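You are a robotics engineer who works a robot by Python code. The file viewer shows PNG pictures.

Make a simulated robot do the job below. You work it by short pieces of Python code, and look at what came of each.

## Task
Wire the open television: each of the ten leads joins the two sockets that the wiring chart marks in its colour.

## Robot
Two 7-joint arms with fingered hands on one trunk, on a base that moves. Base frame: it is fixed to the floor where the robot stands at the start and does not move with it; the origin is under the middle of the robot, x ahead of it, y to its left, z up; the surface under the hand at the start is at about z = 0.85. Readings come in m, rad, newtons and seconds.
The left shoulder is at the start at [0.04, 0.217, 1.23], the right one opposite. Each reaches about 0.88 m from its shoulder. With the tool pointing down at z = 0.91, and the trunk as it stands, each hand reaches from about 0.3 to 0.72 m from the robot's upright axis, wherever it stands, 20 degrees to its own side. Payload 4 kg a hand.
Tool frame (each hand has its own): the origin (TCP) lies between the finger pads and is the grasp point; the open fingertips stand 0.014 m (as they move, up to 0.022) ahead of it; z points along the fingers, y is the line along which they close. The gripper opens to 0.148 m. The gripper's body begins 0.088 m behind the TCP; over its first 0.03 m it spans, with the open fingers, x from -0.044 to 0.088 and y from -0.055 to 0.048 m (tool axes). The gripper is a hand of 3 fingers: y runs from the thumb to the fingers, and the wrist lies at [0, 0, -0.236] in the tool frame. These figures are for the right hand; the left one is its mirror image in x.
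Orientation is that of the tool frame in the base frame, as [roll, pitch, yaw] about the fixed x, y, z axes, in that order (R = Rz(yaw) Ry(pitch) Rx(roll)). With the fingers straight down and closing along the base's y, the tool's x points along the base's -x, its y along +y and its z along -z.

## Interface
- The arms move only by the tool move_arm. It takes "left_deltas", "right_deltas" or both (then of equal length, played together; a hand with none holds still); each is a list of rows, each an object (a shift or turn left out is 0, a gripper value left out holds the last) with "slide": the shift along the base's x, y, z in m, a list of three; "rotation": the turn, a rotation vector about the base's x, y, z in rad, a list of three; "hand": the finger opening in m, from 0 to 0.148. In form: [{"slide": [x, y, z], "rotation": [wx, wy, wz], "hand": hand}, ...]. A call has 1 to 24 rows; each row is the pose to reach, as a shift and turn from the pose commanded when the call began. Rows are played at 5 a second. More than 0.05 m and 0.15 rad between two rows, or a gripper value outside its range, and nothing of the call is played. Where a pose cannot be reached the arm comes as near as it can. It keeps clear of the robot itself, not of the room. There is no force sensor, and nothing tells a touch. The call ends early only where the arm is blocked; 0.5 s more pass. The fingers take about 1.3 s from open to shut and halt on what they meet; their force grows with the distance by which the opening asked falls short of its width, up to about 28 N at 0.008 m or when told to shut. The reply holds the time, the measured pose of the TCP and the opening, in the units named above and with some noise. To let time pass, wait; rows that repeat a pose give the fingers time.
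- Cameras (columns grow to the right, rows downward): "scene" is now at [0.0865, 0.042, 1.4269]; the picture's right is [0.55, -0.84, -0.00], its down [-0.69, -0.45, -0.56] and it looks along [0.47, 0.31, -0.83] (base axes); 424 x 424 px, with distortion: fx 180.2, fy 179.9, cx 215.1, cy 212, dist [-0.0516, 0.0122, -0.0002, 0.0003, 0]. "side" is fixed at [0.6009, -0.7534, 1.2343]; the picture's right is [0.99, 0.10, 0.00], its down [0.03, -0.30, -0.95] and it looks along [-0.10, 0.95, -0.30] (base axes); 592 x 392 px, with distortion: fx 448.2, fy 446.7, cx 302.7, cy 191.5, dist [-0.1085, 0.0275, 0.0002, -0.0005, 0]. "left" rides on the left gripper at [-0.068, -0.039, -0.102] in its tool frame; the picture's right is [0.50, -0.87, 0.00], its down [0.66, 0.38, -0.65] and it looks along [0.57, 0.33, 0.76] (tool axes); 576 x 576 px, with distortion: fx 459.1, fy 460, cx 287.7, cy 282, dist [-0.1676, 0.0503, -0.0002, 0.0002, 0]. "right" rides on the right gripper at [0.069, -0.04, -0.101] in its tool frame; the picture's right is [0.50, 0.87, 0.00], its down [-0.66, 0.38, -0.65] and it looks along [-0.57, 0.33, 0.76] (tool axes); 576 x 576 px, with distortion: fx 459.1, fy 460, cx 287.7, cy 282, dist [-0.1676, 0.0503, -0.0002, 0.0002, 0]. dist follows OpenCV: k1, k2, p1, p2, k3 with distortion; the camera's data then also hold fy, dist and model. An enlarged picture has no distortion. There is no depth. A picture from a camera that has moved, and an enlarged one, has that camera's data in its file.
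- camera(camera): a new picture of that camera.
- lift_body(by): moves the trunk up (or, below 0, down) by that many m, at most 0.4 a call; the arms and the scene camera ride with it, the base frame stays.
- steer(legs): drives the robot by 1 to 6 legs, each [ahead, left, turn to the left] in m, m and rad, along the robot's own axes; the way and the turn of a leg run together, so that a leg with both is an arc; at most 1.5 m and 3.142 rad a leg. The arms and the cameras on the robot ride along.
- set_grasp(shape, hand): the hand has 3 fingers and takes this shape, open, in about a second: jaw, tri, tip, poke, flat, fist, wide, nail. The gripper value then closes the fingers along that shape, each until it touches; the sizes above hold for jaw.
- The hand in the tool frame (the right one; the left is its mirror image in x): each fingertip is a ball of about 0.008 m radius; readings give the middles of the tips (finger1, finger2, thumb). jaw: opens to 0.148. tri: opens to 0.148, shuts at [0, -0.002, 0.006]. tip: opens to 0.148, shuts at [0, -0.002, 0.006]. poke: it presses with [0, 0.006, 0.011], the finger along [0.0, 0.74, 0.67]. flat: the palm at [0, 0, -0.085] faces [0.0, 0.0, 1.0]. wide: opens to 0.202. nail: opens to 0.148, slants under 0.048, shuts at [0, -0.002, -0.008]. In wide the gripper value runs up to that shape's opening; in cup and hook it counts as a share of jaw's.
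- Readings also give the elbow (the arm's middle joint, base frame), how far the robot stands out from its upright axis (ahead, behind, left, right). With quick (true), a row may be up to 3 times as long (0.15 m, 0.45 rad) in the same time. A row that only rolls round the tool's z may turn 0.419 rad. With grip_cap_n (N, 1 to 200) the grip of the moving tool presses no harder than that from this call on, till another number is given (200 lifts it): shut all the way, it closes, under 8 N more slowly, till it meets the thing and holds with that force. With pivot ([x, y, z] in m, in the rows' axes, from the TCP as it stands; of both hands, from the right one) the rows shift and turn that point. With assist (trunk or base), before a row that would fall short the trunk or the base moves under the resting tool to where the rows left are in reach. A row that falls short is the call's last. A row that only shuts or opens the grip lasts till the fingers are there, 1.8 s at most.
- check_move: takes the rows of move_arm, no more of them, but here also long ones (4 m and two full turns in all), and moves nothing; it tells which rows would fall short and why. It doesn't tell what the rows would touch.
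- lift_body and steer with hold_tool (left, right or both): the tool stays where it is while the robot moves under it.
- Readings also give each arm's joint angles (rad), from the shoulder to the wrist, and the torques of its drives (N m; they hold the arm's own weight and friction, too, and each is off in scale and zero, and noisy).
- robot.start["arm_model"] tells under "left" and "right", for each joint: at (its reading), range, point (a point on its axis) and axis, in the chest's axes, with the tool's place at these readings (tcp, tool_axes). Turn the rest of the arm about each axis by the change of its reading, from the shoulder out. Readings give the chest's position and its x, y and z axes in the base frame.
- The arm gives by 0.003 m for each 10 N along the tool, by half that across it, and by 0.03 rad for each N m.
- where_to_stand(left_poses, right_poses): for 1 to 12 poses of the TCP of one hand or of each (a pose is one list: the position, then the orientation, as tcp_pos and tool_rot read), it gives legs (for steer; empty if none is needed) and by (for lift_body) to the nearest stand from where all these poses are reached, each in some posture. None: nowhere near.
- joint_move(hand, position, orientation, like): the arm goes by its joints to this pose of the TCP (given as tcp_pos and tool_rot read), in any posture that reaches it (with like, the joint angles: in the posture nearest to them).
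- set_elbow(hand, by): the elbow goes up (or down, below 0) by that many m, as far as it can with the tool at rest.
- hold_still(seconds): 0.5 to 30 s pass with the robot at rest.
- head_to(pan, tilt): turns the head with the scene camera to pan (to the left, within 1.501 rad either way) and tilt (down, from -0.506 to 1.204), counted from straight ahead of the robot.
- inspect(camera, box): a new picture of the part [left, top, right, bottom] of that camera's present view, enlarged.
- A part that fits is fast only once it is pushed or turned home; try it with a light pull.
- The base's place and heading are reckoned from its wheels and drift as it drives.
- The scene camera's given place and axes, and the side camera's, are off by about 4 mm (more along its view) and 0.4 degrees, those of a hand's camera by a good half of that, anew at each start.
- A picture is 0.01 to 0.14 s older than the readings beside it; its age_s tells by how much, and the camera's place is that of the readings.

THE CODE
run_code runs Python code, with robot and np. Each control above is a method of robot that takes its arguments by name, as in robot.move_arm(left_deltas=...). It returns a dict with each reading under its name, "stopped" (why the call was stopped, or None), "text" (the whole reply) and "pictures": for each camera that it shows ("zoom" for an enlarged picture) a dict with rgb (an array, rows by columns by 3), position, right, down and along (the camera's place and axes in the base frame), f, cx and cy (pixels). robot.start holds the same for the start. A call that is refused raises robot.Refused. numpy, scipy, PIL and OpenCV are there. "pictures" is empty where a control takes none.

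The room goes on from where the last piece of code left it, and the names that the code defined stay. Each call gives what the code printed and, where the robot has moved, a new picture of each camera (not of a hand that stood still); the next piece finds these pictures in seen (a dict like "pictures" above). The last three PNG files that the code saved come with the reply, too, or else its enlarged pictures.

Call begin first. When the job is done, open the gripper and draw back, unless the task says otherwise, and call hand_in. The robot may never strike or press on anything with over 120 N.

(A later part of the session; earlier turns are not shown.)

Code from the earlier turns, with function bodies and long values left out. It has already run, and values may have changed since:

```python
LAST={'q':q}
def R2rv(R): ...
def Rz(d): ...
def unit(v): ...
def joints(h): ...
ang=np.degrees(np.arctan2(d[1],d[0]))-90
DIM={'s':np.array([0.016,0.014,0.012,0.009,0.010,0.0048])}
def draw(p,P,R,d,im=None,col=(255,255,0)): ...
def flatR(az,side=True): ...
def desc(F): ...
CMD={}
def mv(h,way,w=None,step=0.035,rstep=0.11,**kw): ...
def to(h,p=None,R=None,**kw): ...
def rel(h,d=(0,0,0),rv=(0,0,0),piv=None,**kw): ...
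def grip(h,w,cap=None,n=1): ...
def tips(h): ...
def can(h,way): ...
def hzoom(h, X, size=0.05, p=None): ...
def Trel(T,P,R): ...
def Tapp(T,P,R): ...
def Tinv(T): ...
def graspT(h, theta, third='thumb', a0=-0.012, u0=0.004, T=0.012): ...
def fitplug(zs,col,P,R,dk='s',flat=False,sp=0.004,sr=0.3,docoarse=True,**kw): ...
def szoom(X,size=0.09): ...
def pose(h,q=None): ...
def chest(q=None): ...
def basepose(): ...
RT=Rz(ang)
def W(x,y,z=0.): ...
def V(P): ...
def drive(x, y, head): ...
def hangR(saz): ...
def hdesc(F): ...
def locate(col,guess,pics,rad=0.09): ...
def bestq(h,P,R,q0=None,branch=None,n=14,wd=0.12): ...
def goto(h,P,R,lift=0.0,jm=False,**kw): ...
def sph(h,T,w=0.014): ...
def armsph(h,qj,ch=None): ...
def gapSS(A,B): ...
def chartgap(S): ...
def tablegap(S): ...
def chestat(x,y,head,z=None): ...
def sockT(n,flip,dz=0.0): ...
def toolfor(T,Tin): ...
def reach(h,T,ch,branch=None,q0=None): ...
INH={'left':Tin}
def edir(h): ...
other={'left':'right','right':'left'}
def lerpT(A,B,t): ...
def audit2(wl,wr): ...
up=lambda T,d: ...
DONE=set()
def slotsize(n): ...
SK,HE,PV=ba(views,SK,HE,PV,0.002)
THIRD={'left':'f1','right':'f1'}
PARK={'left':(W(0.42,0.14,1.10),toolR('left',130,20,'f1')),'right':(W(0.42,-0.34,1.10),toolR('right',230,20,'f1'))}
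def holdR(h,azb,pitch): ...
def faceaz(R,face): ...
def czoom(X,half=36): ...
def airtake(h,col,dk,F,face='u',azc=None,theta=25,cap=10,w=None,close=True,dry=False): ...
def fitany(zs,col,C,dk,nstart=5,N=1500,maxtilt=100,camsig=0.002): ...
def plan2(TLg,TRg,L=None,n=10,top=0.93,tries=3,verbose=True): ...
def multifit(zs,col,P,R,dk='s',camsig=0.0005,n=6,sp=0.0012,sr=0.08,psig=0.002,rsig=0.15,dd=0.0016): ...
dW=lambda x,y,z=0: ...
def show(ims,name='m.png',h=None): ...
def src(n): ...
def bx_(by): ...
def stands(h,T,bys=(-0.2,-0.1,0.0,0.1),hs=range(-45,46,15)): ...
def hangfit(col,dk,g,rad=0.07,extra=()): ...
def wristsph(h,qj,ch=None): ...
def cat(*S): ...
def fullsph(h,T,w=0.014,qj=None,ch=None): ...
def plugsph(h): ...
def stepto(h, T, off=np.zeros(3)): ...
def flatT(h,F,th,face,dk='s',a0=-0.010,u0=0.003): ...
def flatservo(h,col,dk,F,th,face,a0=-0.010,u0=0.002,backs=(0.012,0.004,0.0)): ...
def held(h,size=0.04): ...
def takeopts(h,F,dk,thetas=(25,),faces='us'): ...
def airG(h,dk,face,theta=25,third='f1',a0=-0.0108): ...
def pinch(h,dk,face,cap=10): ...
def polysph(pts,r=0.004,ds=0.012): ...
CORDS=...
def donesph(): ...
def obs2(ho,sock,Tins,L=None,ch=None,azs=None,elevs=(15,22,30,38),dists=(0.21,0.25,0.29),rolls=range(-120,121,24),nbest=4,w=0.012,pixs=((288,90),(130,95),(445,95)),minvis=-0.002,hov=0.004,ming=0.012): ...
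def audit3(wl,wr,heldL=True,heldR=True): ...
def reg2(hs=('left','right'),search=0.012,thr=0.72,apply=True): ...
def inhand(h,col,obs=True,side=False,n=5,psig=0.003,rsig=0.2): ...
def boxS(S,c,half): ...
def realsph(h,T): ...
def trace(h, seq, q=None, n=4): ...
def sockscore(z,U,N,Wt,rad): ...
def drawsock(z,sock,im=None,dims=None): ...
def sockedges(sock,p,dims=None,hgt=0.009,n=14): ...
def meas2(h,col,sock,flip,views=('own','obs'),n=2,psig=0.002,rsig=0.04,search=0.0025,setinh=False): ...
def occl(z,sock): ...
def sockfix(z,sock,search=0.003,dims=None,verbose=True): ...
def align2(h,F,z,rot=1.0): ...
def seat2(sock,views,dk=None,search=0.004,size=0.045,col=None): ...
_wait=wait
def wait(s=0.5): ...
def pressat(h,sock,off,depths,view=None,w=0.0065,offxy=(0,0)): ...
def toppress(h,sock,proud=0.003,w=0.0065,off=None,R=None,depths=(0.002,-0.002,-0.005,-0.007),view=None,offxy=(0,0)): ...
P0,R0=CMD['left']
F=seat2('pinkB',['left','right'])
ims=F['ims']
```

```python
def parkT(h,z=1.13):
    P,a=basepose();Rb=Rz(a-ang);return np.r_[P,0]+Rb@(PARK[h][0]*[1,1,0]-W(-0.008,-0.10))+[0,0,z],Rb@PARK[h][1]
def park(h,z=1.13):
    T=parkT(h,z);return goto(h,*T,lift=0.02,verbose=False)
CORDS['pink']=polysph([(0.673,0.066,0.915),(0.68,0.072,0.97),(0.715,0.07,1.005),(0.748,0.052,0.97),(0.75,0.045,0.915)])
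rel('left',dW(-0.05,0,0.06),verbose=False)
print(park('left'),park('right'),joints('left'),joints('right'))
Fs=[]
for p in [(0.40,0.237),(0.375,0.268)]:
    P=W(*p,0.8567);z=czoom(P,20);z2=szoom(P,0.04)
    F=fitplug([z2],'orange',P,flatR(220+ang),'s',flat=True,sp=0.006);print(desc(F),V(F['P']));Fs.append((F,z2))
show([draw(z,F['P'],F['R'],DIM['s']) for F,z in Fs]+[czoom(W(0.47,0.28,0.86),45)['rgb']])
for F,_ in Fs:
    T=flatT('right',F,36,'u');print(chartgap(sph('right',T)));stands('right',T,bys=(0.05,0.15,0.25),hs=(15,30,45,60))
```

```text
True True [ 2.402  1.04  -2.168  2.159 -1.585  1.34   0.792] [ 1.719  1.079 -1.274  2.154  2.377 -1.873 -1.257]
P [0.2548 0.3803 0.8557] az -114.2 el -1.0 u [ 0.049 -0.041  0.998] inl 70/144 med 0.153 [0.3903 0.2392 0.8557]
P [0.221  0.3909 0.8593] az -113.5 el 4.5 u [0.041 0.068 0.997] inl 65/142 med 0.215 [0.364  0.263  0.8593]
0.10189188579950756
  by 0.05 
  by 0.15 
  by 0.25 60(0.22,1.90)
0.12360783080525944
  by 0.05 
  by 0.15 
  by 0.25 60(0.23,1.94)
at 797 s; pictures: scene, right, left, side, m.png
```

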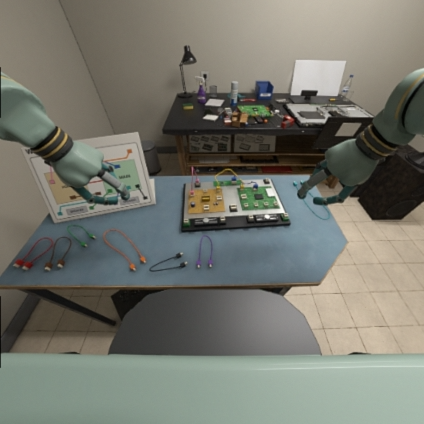

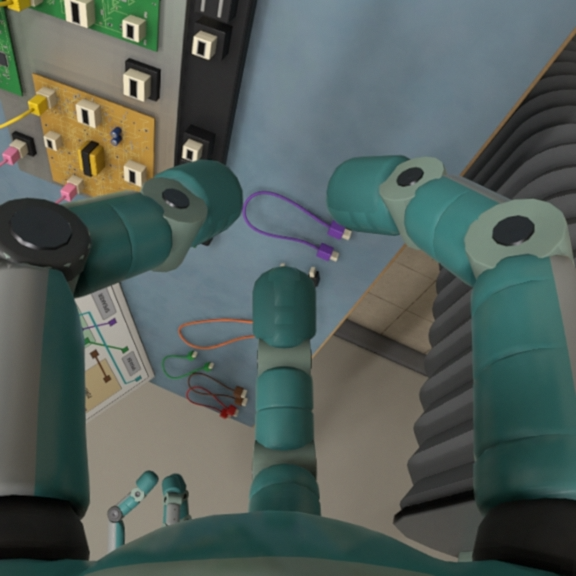

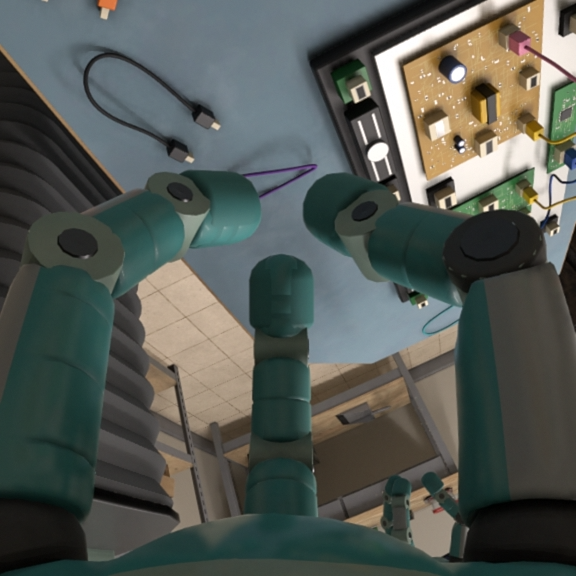

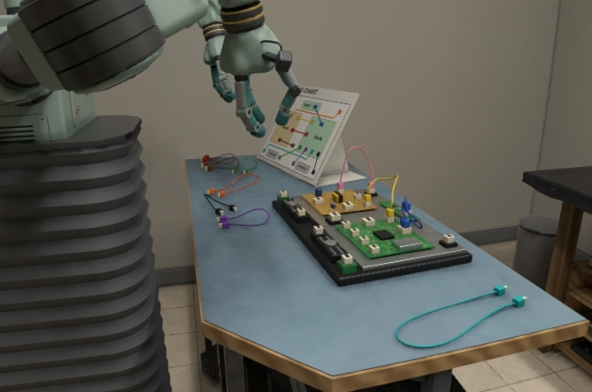

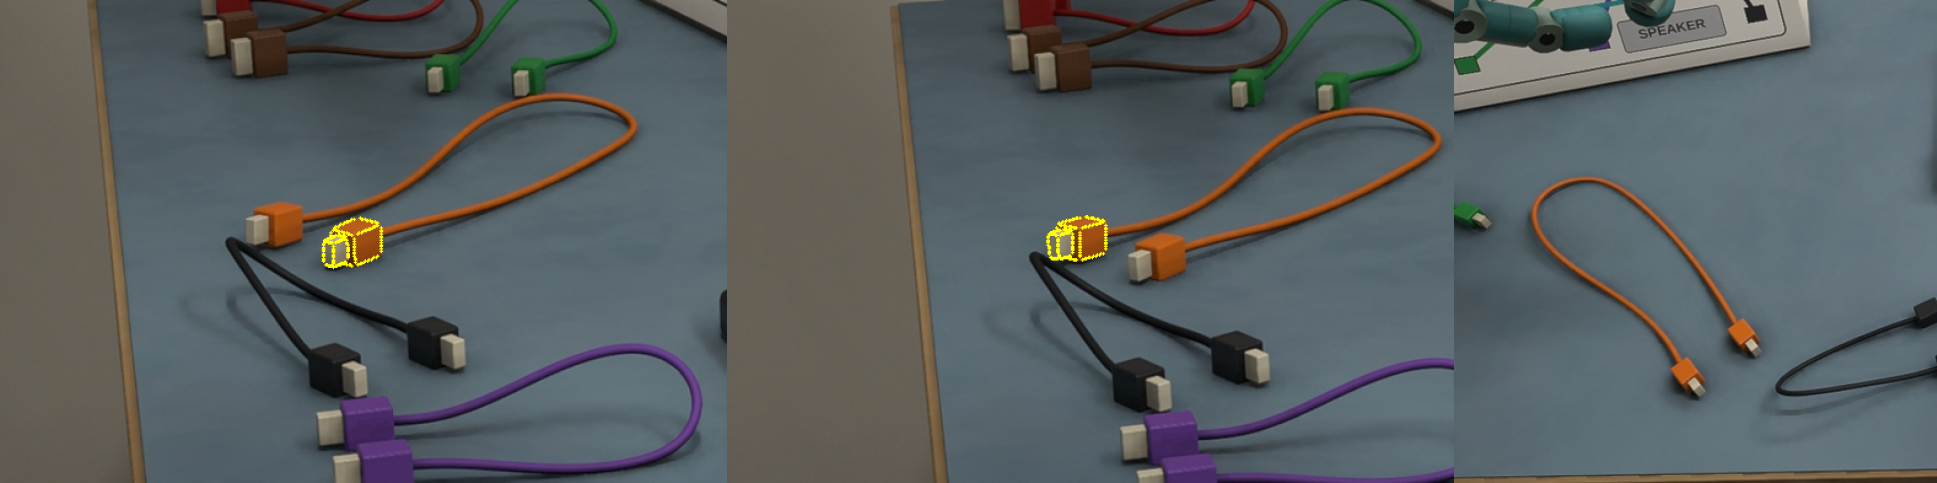

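```python
F=Fs[0][0]
for th in (36,):
    T=flatT('right',F,th,'u');stands('right',T,bys=(0.2,0.3,0.4),hs=(60,75,90))
print('left pick');stands('left',flatT('left',F,36,'u'),bys=(0.0,0.1,0.2),hs=(-30,-15,0))
for h,s,fl,th in (('left','orangeA',1,14),('right','orangeB',0,36),('right','orangeB',0,20),('left','orangeB',1,36),('right','orangeA',0,14)):
    T=toolfor(sockT(s,fl),Tinv(airG(h,'s','u',th)));print(h,s,th,'cords %.3f done %.3f'%(gapSS(sph(h,T),cat(*CORDS.values())),gapSS(sph(h,T),donesph())))
    stands(h,T,bys=(-0.25,-0.1,0.05),hs=(-45,-30,-15,0) if h=='left' else (0,15,30,45))
```

```text
by 0.2 75(0.25,1.94)
  by 0.3 60(0.31,2.00) 75(0.41,2.11)
  by 0.4 60(0.39,2.12) 90(0.20,2.14)
left pick
  by 0.0 -30(0.22,1.58) -15(0.34,1.44) 0(0.48,1.19)
  by 0.1 -30(0.29,1.76) -15(0.47,1.59) 0(0.58,1.35)
  by 0.2 -30(0.67,1.84) -15(0.62,1.65) 0(0.67,1.39)
left orangeA 14 cords -0.012 done 0.009
  by -0.25 -45(0.36,1.13) -30(0.59,0.95)
  by -0.1 -45(0.43,1.41) -30(0.70,1.19) -15(0.76,0.82)
  by 0.05 -45(0.63,1.43) -30(0.75,1.15) -15(0.64,0.67)
right orangeB 36 cords 0.070 done 0.065
  by -0.25 45(0.22,0.94)
  by -0.1 
  by 0.05 
right orangeB 20 cords 0.065 done 0.061
  by -0.25 30(0.28,0.60) 45(0.47,1.02)
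  by -0.1 45(0.18,0.95)
  by 0.05 
left orangeB 36 cords 0.010 done 0.035
  by -0.25 -45(0.75,0.94)
  by -0.1 -45(0.81,0.85)
  by 0.05 
right orangeA 14 cords -0.008 done -0.001
  by -0.25 45(0.67,0.71)
  by -0.1 30(0.77,0.92) 45(0.92,1.29)
  by 0.05 15(0.57,0.87) 30(0.76,1.26) 45(0.72,1.49)
at 797 s; pictures: none, as the robot has not moved
```

```python
def pregrasp(h,col,dk,F,th,face='u',w=0.026,u0=0.0025):
    if abs(LAST['q'][h+'_width']-w)>0.003:grip(h,w,cap=10)
    T=flatT(h,F,th,face,dk,u0=u0);a=unit(F['R'][:,0]*[1,1,0]);Tp=(T[0]+[0,0,0.028]-0.012*a*(th<70),T[1])
    if not goto(h,Tp[0]+[0,0,0.06],Tp[1],verbose=False):return None
    to(h,Tp[0],verbose=False);wait(0.5)
    z0=0.8502+(DIM[dk][2] if face=='s' else DIM[dk][1])/2
    pr=lambda P,R:np.r_[(P[2]-z0)/0.0005,R[2,0]/0.03,R[2,1 if face=='s' else 2]/0.05]
    z=hzoom(h,F['P']-0.004*a,0.07);P=F['P'].copy();P[2]=z0
    F=max([fitplug([z],col,P,F['R'],dk,sp=s,sr=0.1,prior=pr,camsig=1e-5) for s in(0.008,0.004)],key=lambda f:f['inl']);print(desc(F),V(F['P']),joints(h))
    F['ims']=[draw(z,F['P'],F['R'],DIM[dk])];return F
drive(bx_(0.15),0.15,-5);reg2()
F=pregrasp('left','orange','s',Fs[0][0],35);show(F['ims'])
```

```text
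base [0.0077 0.1549 0.    ] -5.221395098261802 None
reg2 ['l:blackB', 'l:purpleB', 'l:orangeA', 'r:greenB', 'r:brownA', 'r:orangeA'] shift [ 1.  -1.6] yaw -0.22 res 0.2
P [0.2563 0.3713 0.8556] az -114.2 el -0.6 u [ 0.008 -0.016  1.   ] inl 64/71 med 0.069 [0.3879 0.2304 0.8556] [ 1.557  0.668 -2.203  1.527 -0.838  1.365  1.721]
at 806 s; pictures: scene, right, left, side, m.png
```

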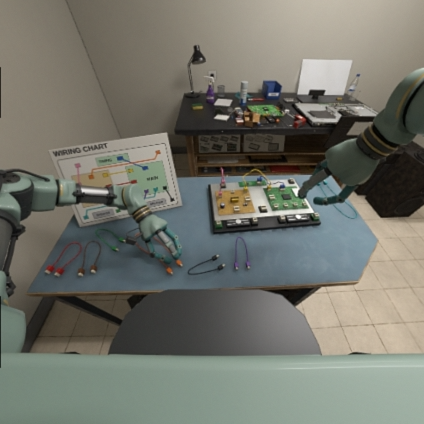

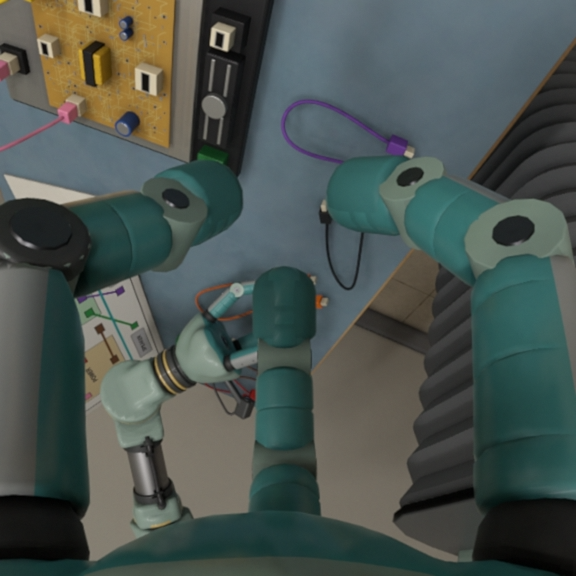

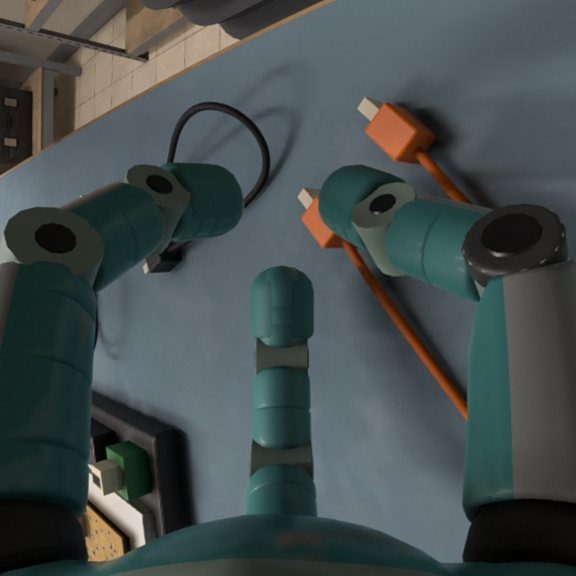

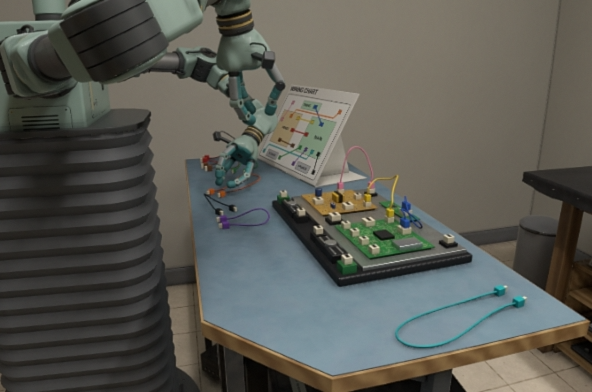

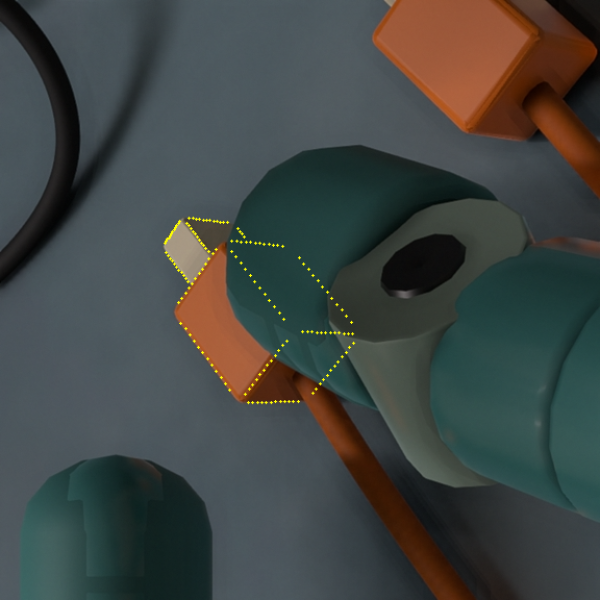

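```python
for th in (20,24,28,32):
    T=flatT('left',F,th,'u',u0=0.0025);S_=sph('left',T,0.026);g=S_[0][:,2]-S_[1]-0.8502;m,qj=reach('left',T,chest())
    print(th,(g[[9,10,11,12,13,16,17,0,1,2,3,4]]*1000).round(0),'min',(g.min()*1000).round(1),'cam',(g[-3]*1000).round(0),m,None if qj is None else tablegap(cat(wristsph('left',qj),armsph('left',qj))))
```

```text
20 [25. 34. 44. 57. 68. 75. 59. -2. -3. -4. -2. -3.] min -3.9 cam 79.0 0.877043275614307 -0.008991699562675093
24 [25. 34. 44. 58. 69. 80. 65. -2. -3. -2. -0. -0.] min -2.6 cam 85.0 0.8688806455746683 0.009325256373925672
28 [24. 33. 44. 58. 70. 84. 70. -2. -2. -1.  2.  3.] min -2.2 cam 90.0 0.8585046919026038 0.027003512788669304
32 [23. 33. 44. 59. 71. 88. 75. -2. -1.  0.  5.  7.] min -2.1 cam 95.0 0.8446873042504301 0.04367623347175931
at 806 s; pictures: none, as the robot has not moved
```

```python
def pickT(h,col,dk,F,th,face='u',u0=0.003,a0=-0.0112,cap=10):
    F=flatservo(h,col,dk,F,th,face,a0=a0,u0=u0)
    if F['ok']:
        T0=pose(h);pinch(h,dk,face,cap);THIRD[h]='f1';INH[h]=Trel(T0,F['P'],F['R'])
        if INH[h][1][:,1 if face=='u' else 2]@edir(h)<0:INH[h]=(INH[h][0],INH[h][1]@np.diag([1,-1,-1.]))
        rel(h,(0,0,0.03),step=0.012,verbose=False);wait(0.5);F['ims']=F['ims'][-1:]+[held(h)]
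    return F
F=pickT('left','orange','s',F,30);show(F['ims'],h=480)
```

```text
P [0.257  0.3708 0.8557] az -114.4 el -0.6 u [ 0.008 -0.015  1.   ] inl 67/70 med 0.059 [  0.8 -11.7 -15.2]
P [0.2576 0.3715 0.8563] az -114.7 el -0.5 u [ 0.02  -0.018  1.   ] inl 77/90 med 0.059 [-1.2 -2.5 -8.4]
P [0.2582 0.3725 0.8559] az -114.4 el -0.7 u [ 0.021 -0.022  1.   ] inl 77/91 med 0.065 [ 0.2 -2.2 -2.9]
  err [ 0.5  2.  -2.1]
P [0.2572 0.3712 0.8563] az -114.7 el -0.5 u [ 0.021 -0.018  1.   ] inl 77/90 med 0.065 [ 0.5  2.  -2.1]
  err [-0.7  0.4 -1.6]
P [0.2565 0.3737 0.8565] az -114.1 el -0.9 u [ 0.018 -0.026  0.999] inl 77/89 med 0.063 [-0.7  0.4 -1.6]
[ -5.8   2.9   2.1  10.1   8.2   4.5   1.  -11.7   4.9] 0.0127
at 818 s; pictures: scene, left, side, m.png
```

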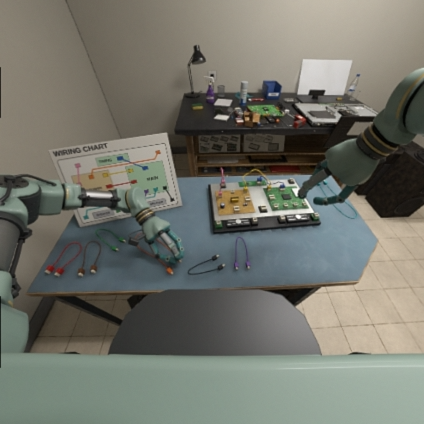

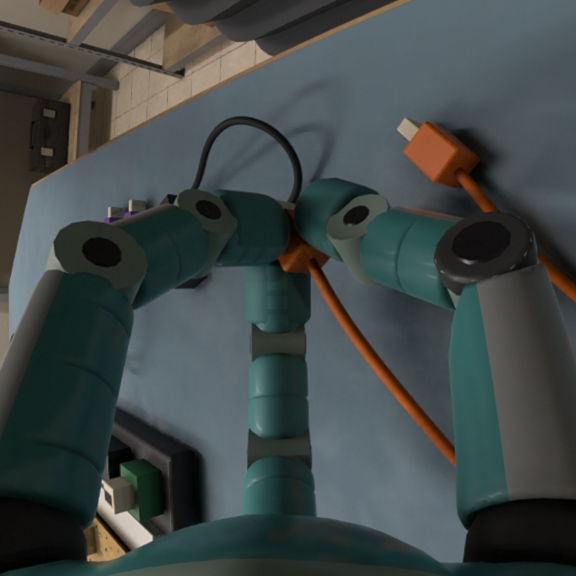

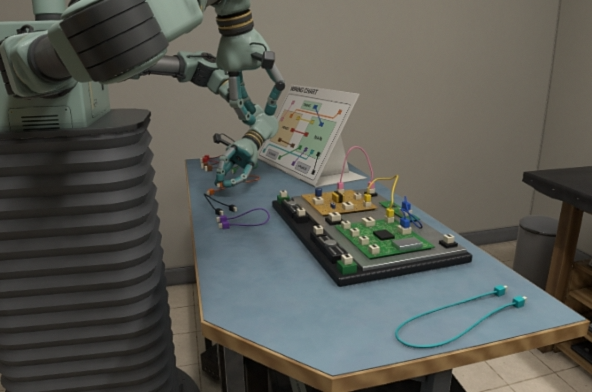

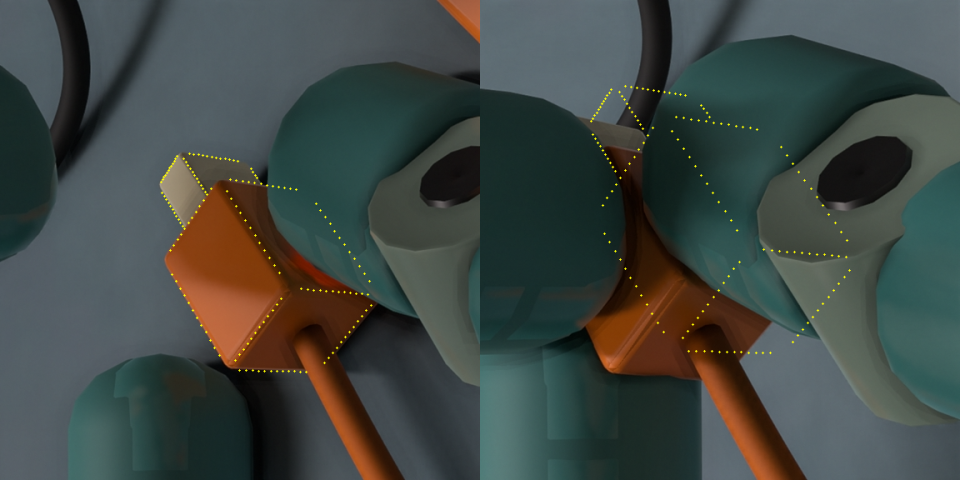

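```python
INH['left']=Tinv(graspT('left',30,'f1',a0=-0.0112,u0=0.003,T=0.012))
F=inhand('left','orange',obs=False,psig=0.0015);i1=F['ims'];INH['left']=F['new']
P0,R0=CMD['left']
Th=(W(0.43,0.19,1.42),holdR('left',55,5))
q=joints('left');way=[(P0+dW(0.02,0.01,0.2),R0),(W(0.43,0.23,1.28),lerpT(CMD['left'],Th,0.5)[1]),Th]
trace('left',[(T,0.15,-5) for T in way],n=2)
print(can('left',way))
mv('left',way,step=0.025);wait(4);print(joints('left'))
show(i1+[held('left')],'c.png',h=360)
F=hangfit('orange','s',W(0.46,0.22,1.02),rad=0.09);takeopts('right',F,'s',thetas=(15,))
```

```text
inhand left 40 50 dP [0.9 2.  1.6] dR [-1.9 -1.  -9.4] off [[0.3, -0.2, 0.3]] theta 21
   True [ 1.7   0.69 -2.15  1.54 -0.8   1.57  1.73]
   True [ 1.88  0.71 -2.12  1.54 -0.8   1.75  1.77]
   True [ 1.98  0.73 -2.06  1.5  -0.68  1.86  1.83]
   True [ 2.06  0.72 -2.01  1.42 -0.56  1.94  1.93]
   True [ 2.12  0.7  -1.97  1.39 -0.38  1.88  2.07]
   True [ 2.19  0.66 -1.95  1.34 -0.2   1.8   2.2 ]
(True, 'every row is in reach')
left at [0.3133 0.3543 1.4204] err mm [1.8 2.2 0.4] deg [ 0.1 -0.3 -0.1] w 0.014
[ 2.199  0.684 -1.927  1.386 -0.195  1.751  2.231]
P(tv) [0.4461 0.224  0.9701] saz -75.7 a [ 0.24  0.03 -0.97] inl 68/175 med 0.242 u az 15 s az 284
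u 15 az 15 cost 1.50 margin 0.28 gap 0.105
u 15 az 195 cost 0.50 margin 0.39 gap 0.172
s 15 az 284 cost 0.30 margin 0.56 gap 0.142
s 15 az 104 cost 1.51 margin 0.18 gap 0.129
at 828 s; pictures: scene, left, side, c.png, m.png
```

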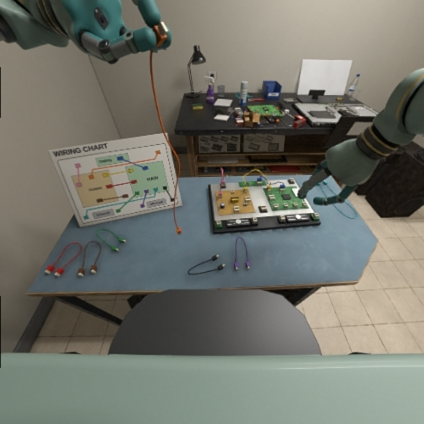

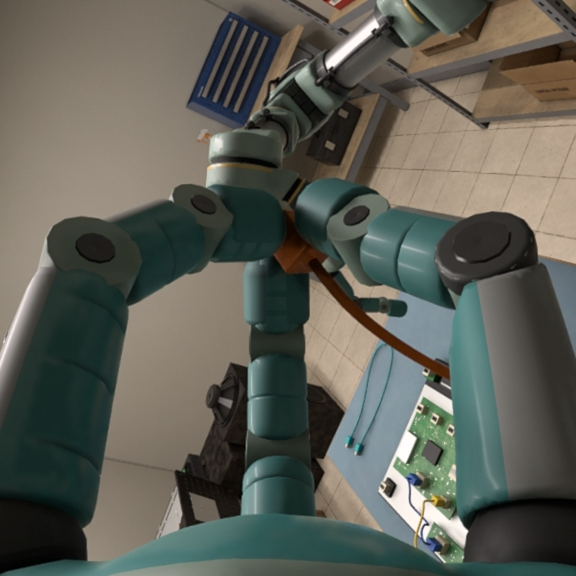

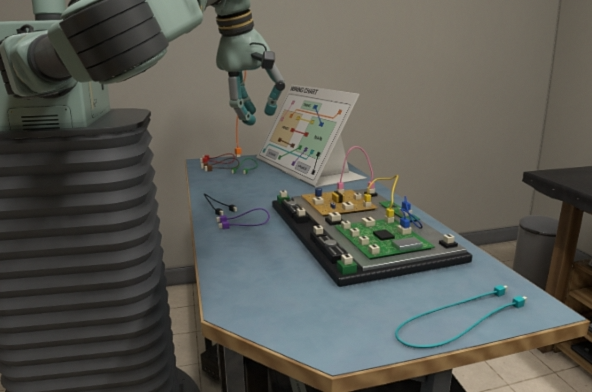

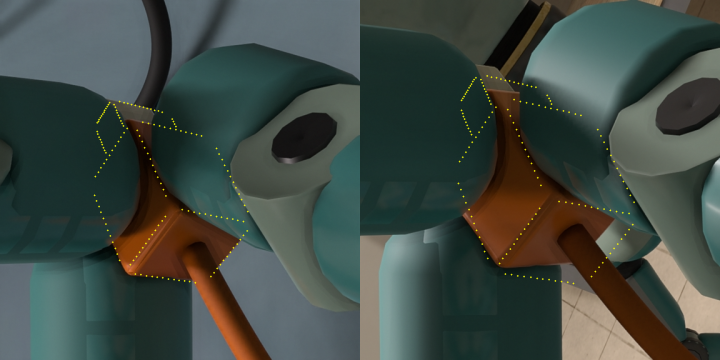

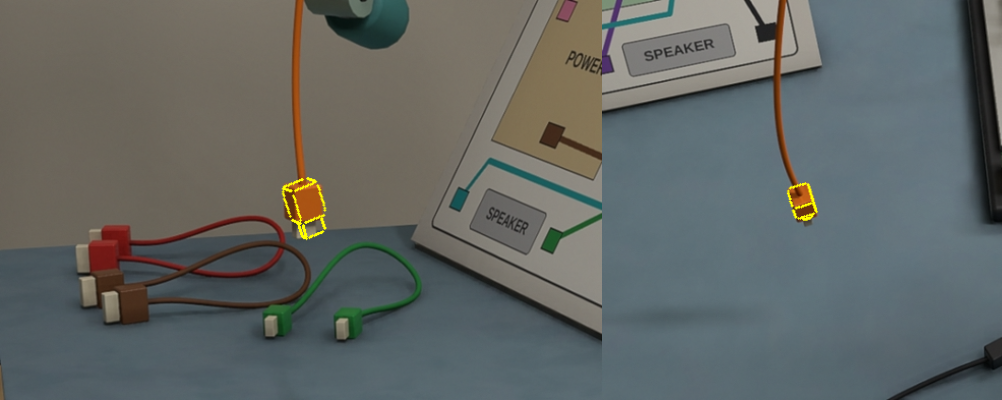

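```python
print(tips('left').ravel()*1000,LAST['q']['left_width'])
P,R=Tapp(pose('left'),*INH['left']);C=P-0.005*R[:,0]
zs=[hzoom('left',C,0.045),czoom(C,36)]
Fh=multifit(zs,'orange',P,R,'s',n=6,psig=0.002,rsig=0.3,camsig=0.003,sr=0.15)
new=Trel(zs[0]['tool'],Fh['P']+Fh['offp'][0],Fh['R']);N=Tinv(graspT('left',30,'f1',a0=-0.0112,u0=0.003,T=0.012))
print(Fh['inl'],Fh['n'],N[1].T@(new[0]-N[0])*1000,np.degrees(R2rv(N[1].T@new[1])))
show(Fh['ims']+[szoom(F['P'],0.03)['rgb'][:,150:442]])
```

```text
[ -6.7   2.5   3.2  11.1   7.9   5.1  -0.4 -13.3   4.4] 0.014
72 152 [ 0.7312  2.1222 -1.1778] [  5.9025 -14.9845   5.2011]
at 828 s; pictures: m.png
```

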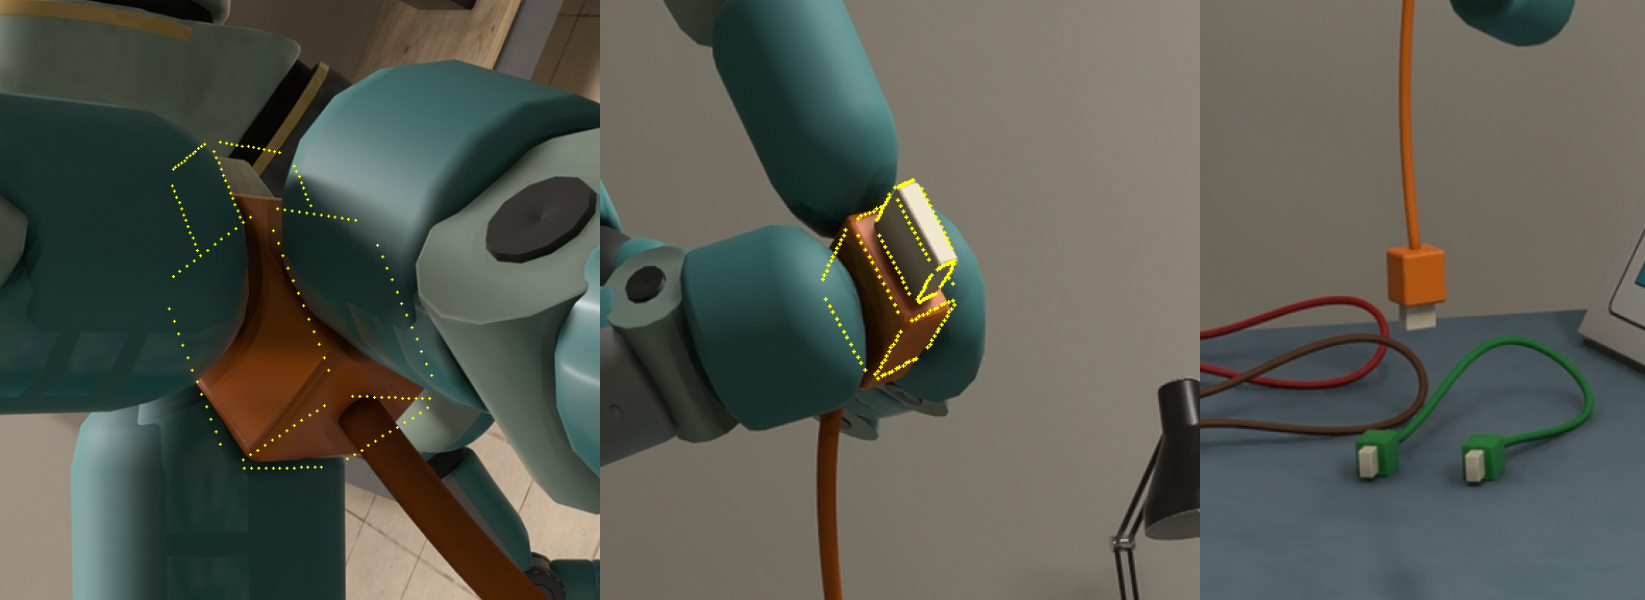

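```python
C=F['P']+[0,0,0.006];zs=[szoom(C,0.03),czoom(C,36)]
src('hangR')
F=max([multifit(zs,'orange',C-[0,0,0.007],hangR(a_),'s',n=2,psig=0.004,rsig=0.08,camsig=0.002,sr=0.06) for a_ in(255,275,295)],key=lambda f:f['inl']);print(hdesc(F))
i0=F['ims']
F=airtake('right','orange','s',F,face='s',azc=275,theta=16,cap=10,close=False)
print(F and F['ok'])
if F and F['ok']:
    pinch('right','s','s');INH['right']=Tinv(F['G']);F['ims'].append(held('right'))
if F: show(i0[:1]+F['ims'][-2:],h=480)
```

```text
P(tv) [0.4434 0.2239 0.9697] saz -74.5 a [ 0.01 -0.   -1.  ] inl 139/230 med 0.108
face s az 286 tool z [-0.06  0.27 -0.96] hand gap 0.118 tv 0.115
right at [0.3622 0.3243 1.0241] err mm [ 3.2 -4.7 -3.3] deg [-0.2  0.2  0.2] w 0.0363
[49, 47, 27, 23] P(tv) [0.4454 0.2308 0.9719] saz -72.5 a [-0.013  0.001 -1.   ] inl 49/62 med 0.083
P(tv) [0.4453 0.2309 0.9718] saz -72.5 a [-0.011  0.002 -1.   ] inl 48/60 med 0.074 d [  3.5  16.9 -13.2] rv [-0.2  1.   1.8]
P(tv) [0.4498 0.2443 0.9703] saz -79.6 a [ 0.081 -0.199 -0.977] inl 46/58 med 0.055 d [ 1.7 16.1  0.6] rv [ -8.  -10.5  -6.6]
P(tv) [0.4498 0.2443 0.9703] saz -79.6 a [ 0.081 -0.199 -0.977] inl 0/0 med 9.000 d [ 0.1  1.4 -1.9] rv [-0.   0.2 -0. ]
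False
at 840 s; pictures: scene, right, side, m.png
```

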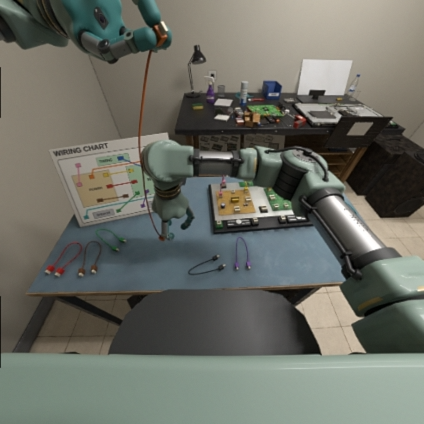

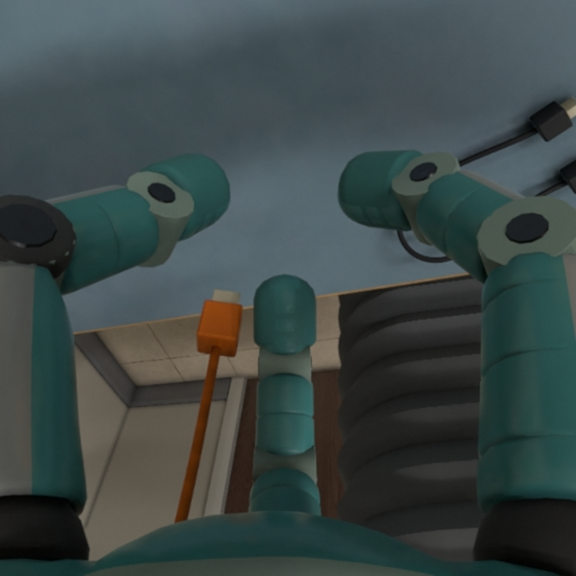

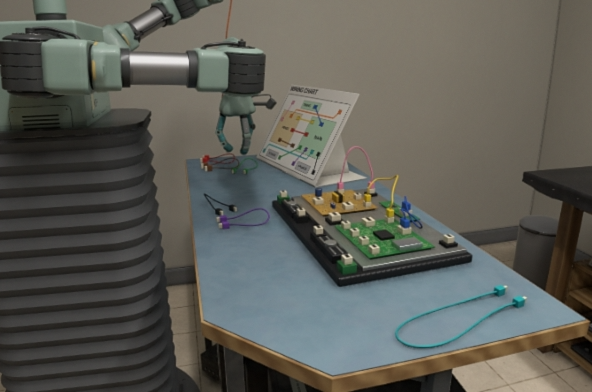

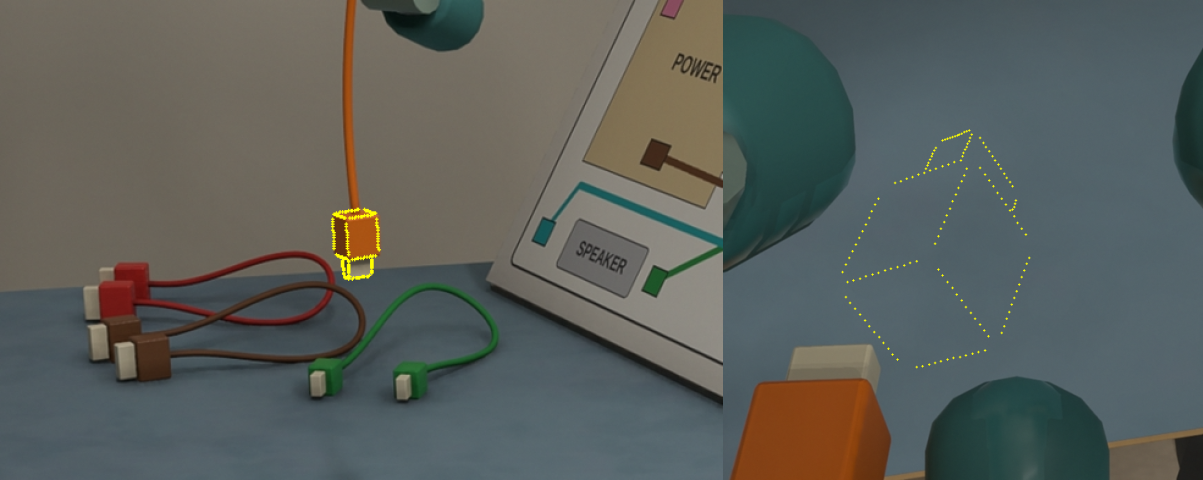

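```python
rel('right',dW(0.02,-0.11,0.02));wait(5)
def hangfit2(col,dk,g,rad=0.07,azs=(0,45,90,135),own=None):
    C=locate(col,g,[szoom(g,0.15),czoom(g,40)],rad=rad) if own is None else locate(col,g,[hzoom(own,g,0.15),czoom(g,40)],rad=rad)
    if C is None:print('not located');return None
    zs=[szoom(C,0.03) if own is None else hzoom(own,C,0.05),czoom(C,36)]
    c=[multifit(zs,col,C-[0,0,0.007],hangR(a_),dk,n=2,psig=0.004,rsig=0.2,camsig=0.002,sr=0.12) for a_ in azs]+[fitany(zs,col,C,dk)]
    F=max(c,key=lambda f:f['inl']);print([f['inl'] for f in c],hdesc(F),'u az %.0f s az %.0f'%(faceaz(F['R'],'u')%360,faceaz(F['R'],'s')%360))
    F['ims']=[draw(z,F['P']+o,F['R'],DIM[dk]) for z,o in zip(zs,F['off'])];return F
def takeopts(h,F,dk,thetas=(25,),faces='us'):
    ho=other[h];B=cat(fullsph(ho,CMD[ho]),plugsph(ho));Pp,Rp=Tapp(CMD[ho],*INH[ho])
    a0=F['P']-0.05*F['R'][:,0];b0=Pp-0.05*Rp[:,0]-[0,0,0.02];cord=(np.array([a0+(b0-a0)*t for t in np.linspace(0.1,1,25)]),np.full(25,0.002))
    for face in faces:
      for th in thetas:
       for fl in (0,1):
        R=F['R']@np.diag([1,-1,-1.]) if fl else F['R']
        T=Tapp((F['P'],R),*airG(h,dk,face,th));m,qj=reach(h,T,chest())
        if m>0:
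            c,q1=bestq(h,*T);A=fullsph(h,T,0.036,qj if q1 is None else q1)
            print(face,th,'az',round(faceaz(R,face)%360),'cost %.2f margin %.2f gap %.3f cord %.3f'%(c,m,gapSS(A,B),gapSS((A[0][27:],A[1][27:]),cord)))
F=hangfit2('orange','s',W(0.445,0.225,0.975));takeopts('right',F,'s',thetas=(20,25,30),faces='s');show(F['ims'],h=400)
```

```text
right at [0.3755 0.3136 1.0106] err mm [ 0.6 -1.9  2.3] deg [0.3 0.3 0.1] w 0.0363
[60, 59, 133, 133, 64] P(tv) [0.4447 0.2258 0.9669] saz 110.6 a [ 0.01  -0.028 -1.   ] inl 133/224 med 0.116 u az 201 s az 111
s 20 az 111 cost 1.60 margin 0.10 gap 0.120 cord -0.005
s 20 az 291 cost 0.02 margin 0.54 gap 0.137 cord 0.006
s 25 az 291 cost 0.03 margin 0.58 gap 0.150 cord 0.017
s 30 az 291 cost 0.05 margin 0.62 gap 0.166 cord 0.026
at 851 s; pictures: scene, right, side, m.png
```

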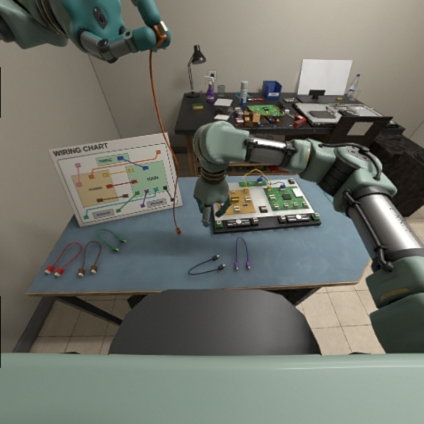

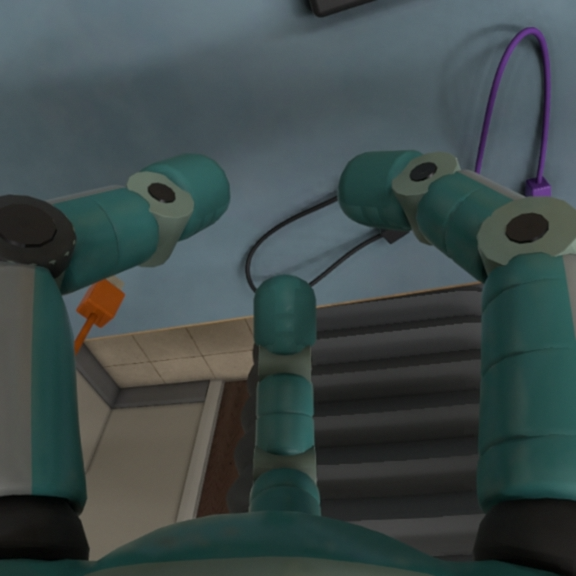

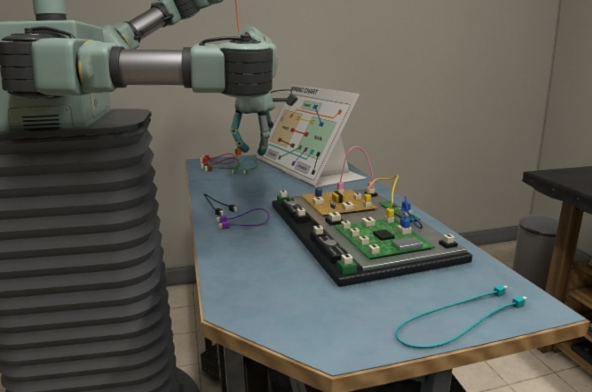

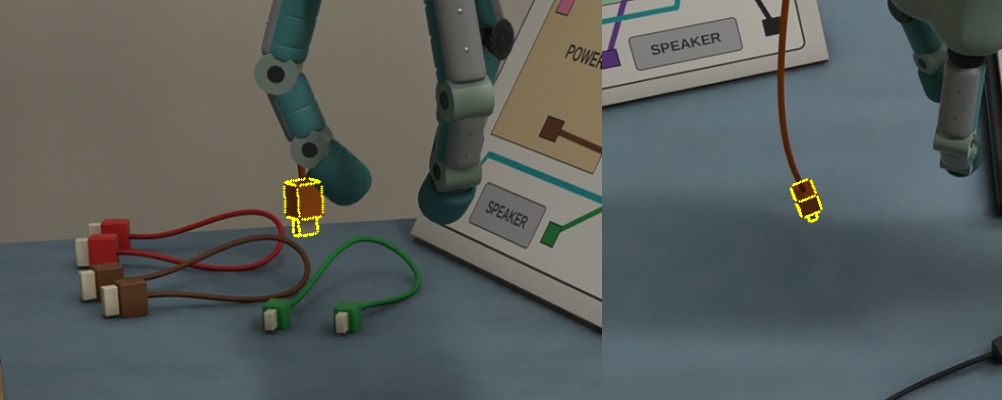

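```python
def take(h,col,dk,F,face,azc,theta,cap=10):
    F=airtake(h,col,dk,F,face=face,azc=azc,theta=theta,cap=cap,close=False)
    print(F and F['ok'])
    if F and F['ok']:
        pinch(h,dk,face,cap);INH[h]=Tinv(F['G']);F['ims']=F['ims'][-1:]+[held(h)]
    if F:show(F['ims'][-3:]+[held(other[h])],h=400)
    return F
F=take('right','orange','s',F,'s',290,26)
```

```text
face s az 291 tool z [-0.14  0.38 -0.91] hand gap 0.145 tv 0.105
[55, 52, 38, 27] P(tv) [0.4462 0.2219 0.9699] saz -67.5 a [-0.015  0.003 -1.   ] inl 55/81 med 0.124
P(tv) [0.4466 0.2216 0.9703] saz -67.9 a [-0.025  0.01  -1.   ] inl 56/80 med 0.071 d [  0.4   8.7 -12.2] rv [1.2 2.6 1.9]
P(tv) [0.4461 0.2237 0.9697] saz -69.2 a [-0.042  0.023 -0.999] inl 67/77 med 0.047 d [-1.1  0.5 -1.7] rv [ 0.1  1.5 -1.8]
P(tv) [0.4465 0.2234 0.9687] saz -69.7 a [-0.04   0.021 -0.999] inl 68/77 med 0.054 d [ 0.4 -0.3 -0.4] rv [ 0.1 -0.4 -0.5]
True
[  3.9   1.8   1.5 -11.4   8.2   7.   -0.2 -14.    5.2] 0.0128
at 859 s; pictures: scene, right, side, m.png
```

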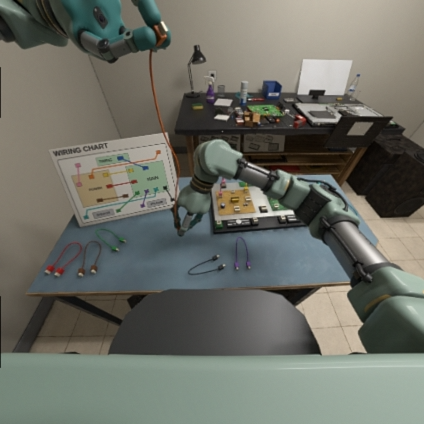

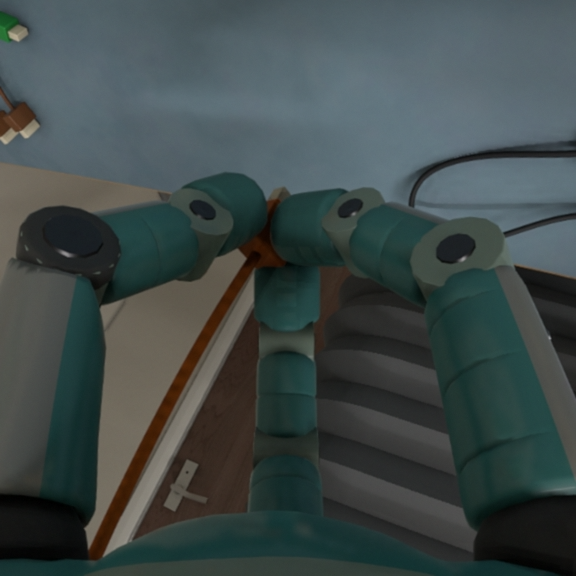

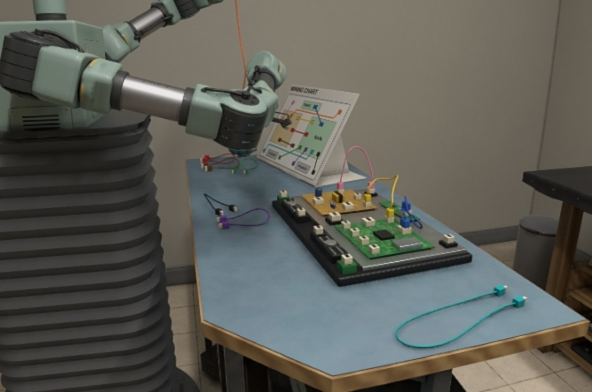

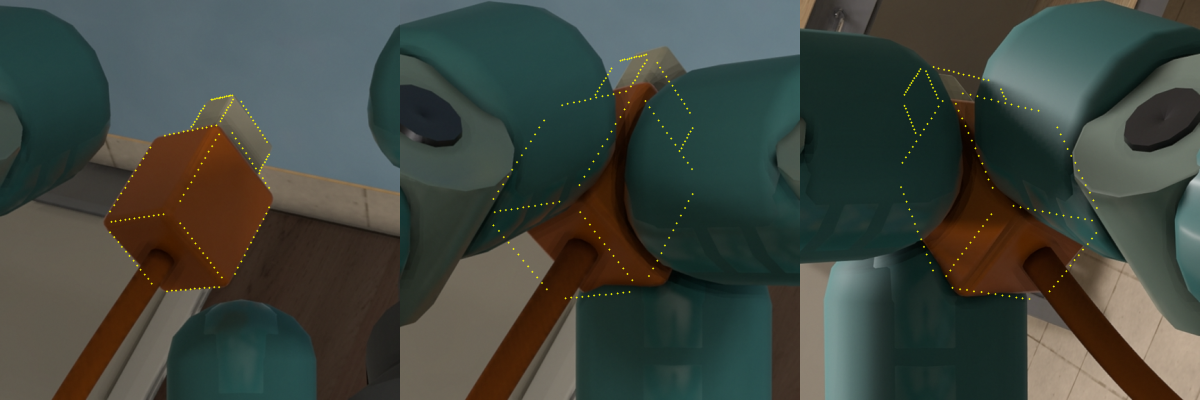

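```python
def tins(h,sock,want):
    # flip whose hand body lies nearest to TV azimuth want
    o=[(-(RT.T@toolfor(sockT(sock,fl),INH[h])[1][:,2])[:2]@[np.cos(np.radians(want)),np.sin(np.radians(want))],fl) for fl in(0,1)]
    fl=max(o)[1];T=toolfor(sockT(sock,fl),INH[h]);S_=sph(h,T,0.012)
    print(h,sock,'flip',fl,'z',(RT.T@T[1][:,2]).round(2),'cords',{k:round(float(gapSS(S_,v)),3) for k,v in CORDS.items() if gapSS(S_,v)<0.02},'plugs %.3f'%gapSS(S_,(np.array([SK[k]+[0,0,0.008] for k in DONE if k!=sock]),np.array([0.01 for k in DONE if k!=sock]))));return T,fl
TiR,flR=tins('right','orangeA',180);stands('right',TiR,bys=(0.05,0.15),hs=(-15,-8,0,8,15,22))
O=obs2('left','orangeA',TiR,L=0.45,ch=chestat(bx_(0.05),0.05,8),azs=range(45,166,10),dists=(0.24,0.28,0.32),elevs=(12,20,28,36))
```

```text
right orangeA flip 0 z [ 0.44  0.   -0.9 ] cords {'yellow': 0.012, 'pink': 0.008} plugs 0.020
  by 0.05 -8(0.34,0.90) 0(0.57,1.14) 8(0.78,1.33) 15(0.94,1.48) 22(0.90,1.61)
  by 0.15 -15(0.40,0.93) -8(0.60,1.13) 0(0.81,1.33) 8(1.00,1.49) 15(0.89,1.62) 22(0.77,1.74)
1568 candidates
sc -0.75 az 135 el 20 D 0.24 roll -72 vis 6.6 gap 0.047 cord 0.022 need 0.248 (288, 90) [0.649 0.115 0.95 ] [ 1.4  0.4 -1.9  1.2 -0.2  0.5  1.7]
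sc -0.72 az 125 el 20 D 0.24 roll -96 vis 7.4 gap 0.054 cord 0.030 need 0.258 (288, 90) [0.666 0.128 0.933] [ 1.3  0.2 -1.9  0.6 -0.2  1.2  1.6]
sc -0.70 az 125 el 20 D 0.24 roll -72 vis 7.4 gap 0.046 cord 0.023 need 0.240 (288, 90) [0.668 0.122 0.95 ] [ 1.4  0.3 -1.9  0.7 -0.4  1.   1.5]
sc -0.63 az 125 el 20 D 0.24 roll -48 vis 7.4 gap 0.039 cord 0.013 need 0.224 (288, 90) [0.664 0.112 0.965] [ 1.5  0.3 -1.9  1.  -0.6  0.8  1.4]
at 859 s; pictures: none, as the robot has not moved
```

```python
O=obs2('left','orangeA',TiR,L=0.45,azs=range(115,156,10),dists=(0.30,0.34),elevs=(14,20,26),rolls=range(-72,73,24))
W2=plan2(up(O[0],0.05),up(TiR,0.13),L=0.44)
if W2:print(audit2(*W2),audit3(*W2))
```

```text
605 candidates
sc -0.49 az 125 el 20 D 0.30 roll -72 vis 7.4 gap 0.097 cord 0.074 need 0.289 (288, 90) [0.636 0.168 0.97 ] [ 1.5  0.7 -1.9  1.5 -0.3  0.4  1.7]
sc -0.47 az 115 el 20 D 0.30 roll -72 vis 4.8 gap 0.101 cord 0.073 need 0.283 (288, 90) [0.664 0.176 0.97 ] [ 1.5  0.6 -1.9  1.1 -0.4  0.9  1.5]
sc -0.45 az 115 el 20 D 0.30 roll -48 vis 4.8 gap 0.093 cord 0.066 need 0.274 (288, 90) [0.658 0.167 0.986] [ 1.5  0.6 -1.9  1.2 -0.6  0.7  1.5]
sc -0.44 az 115 el 26 D 0.30 roll -72 vis 5.1 gap 0.092 cord 0.066 need 0.278 (288, 90) [0.668 0.168 0.987] [ 1.5  0.5 -2.   1.1 -0.4  0.9  1.7]
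plan2 cost 0.00 hh 0.054 cord 0.408 tv 0.057 True
full gap 0.043 (start 0.145) min|j6| 0.42 cords 0.043 chart 0.061 [ 1.6  0.7 -2.   1.5 -0.3  0.4  1.8] [ 1.6  0.3 -1.4  1.3  1.7 -1.7 -0.7]
{'hh': np.float64(0.05430389362041376), 'cord': np.float64(0.43011300727413154), 'tv': np.float64(0.08807800363070989), 'chart': np.float64(0.08232562681318266)} 0.04250721148575339
at 859 s; pictures: scene, side
```

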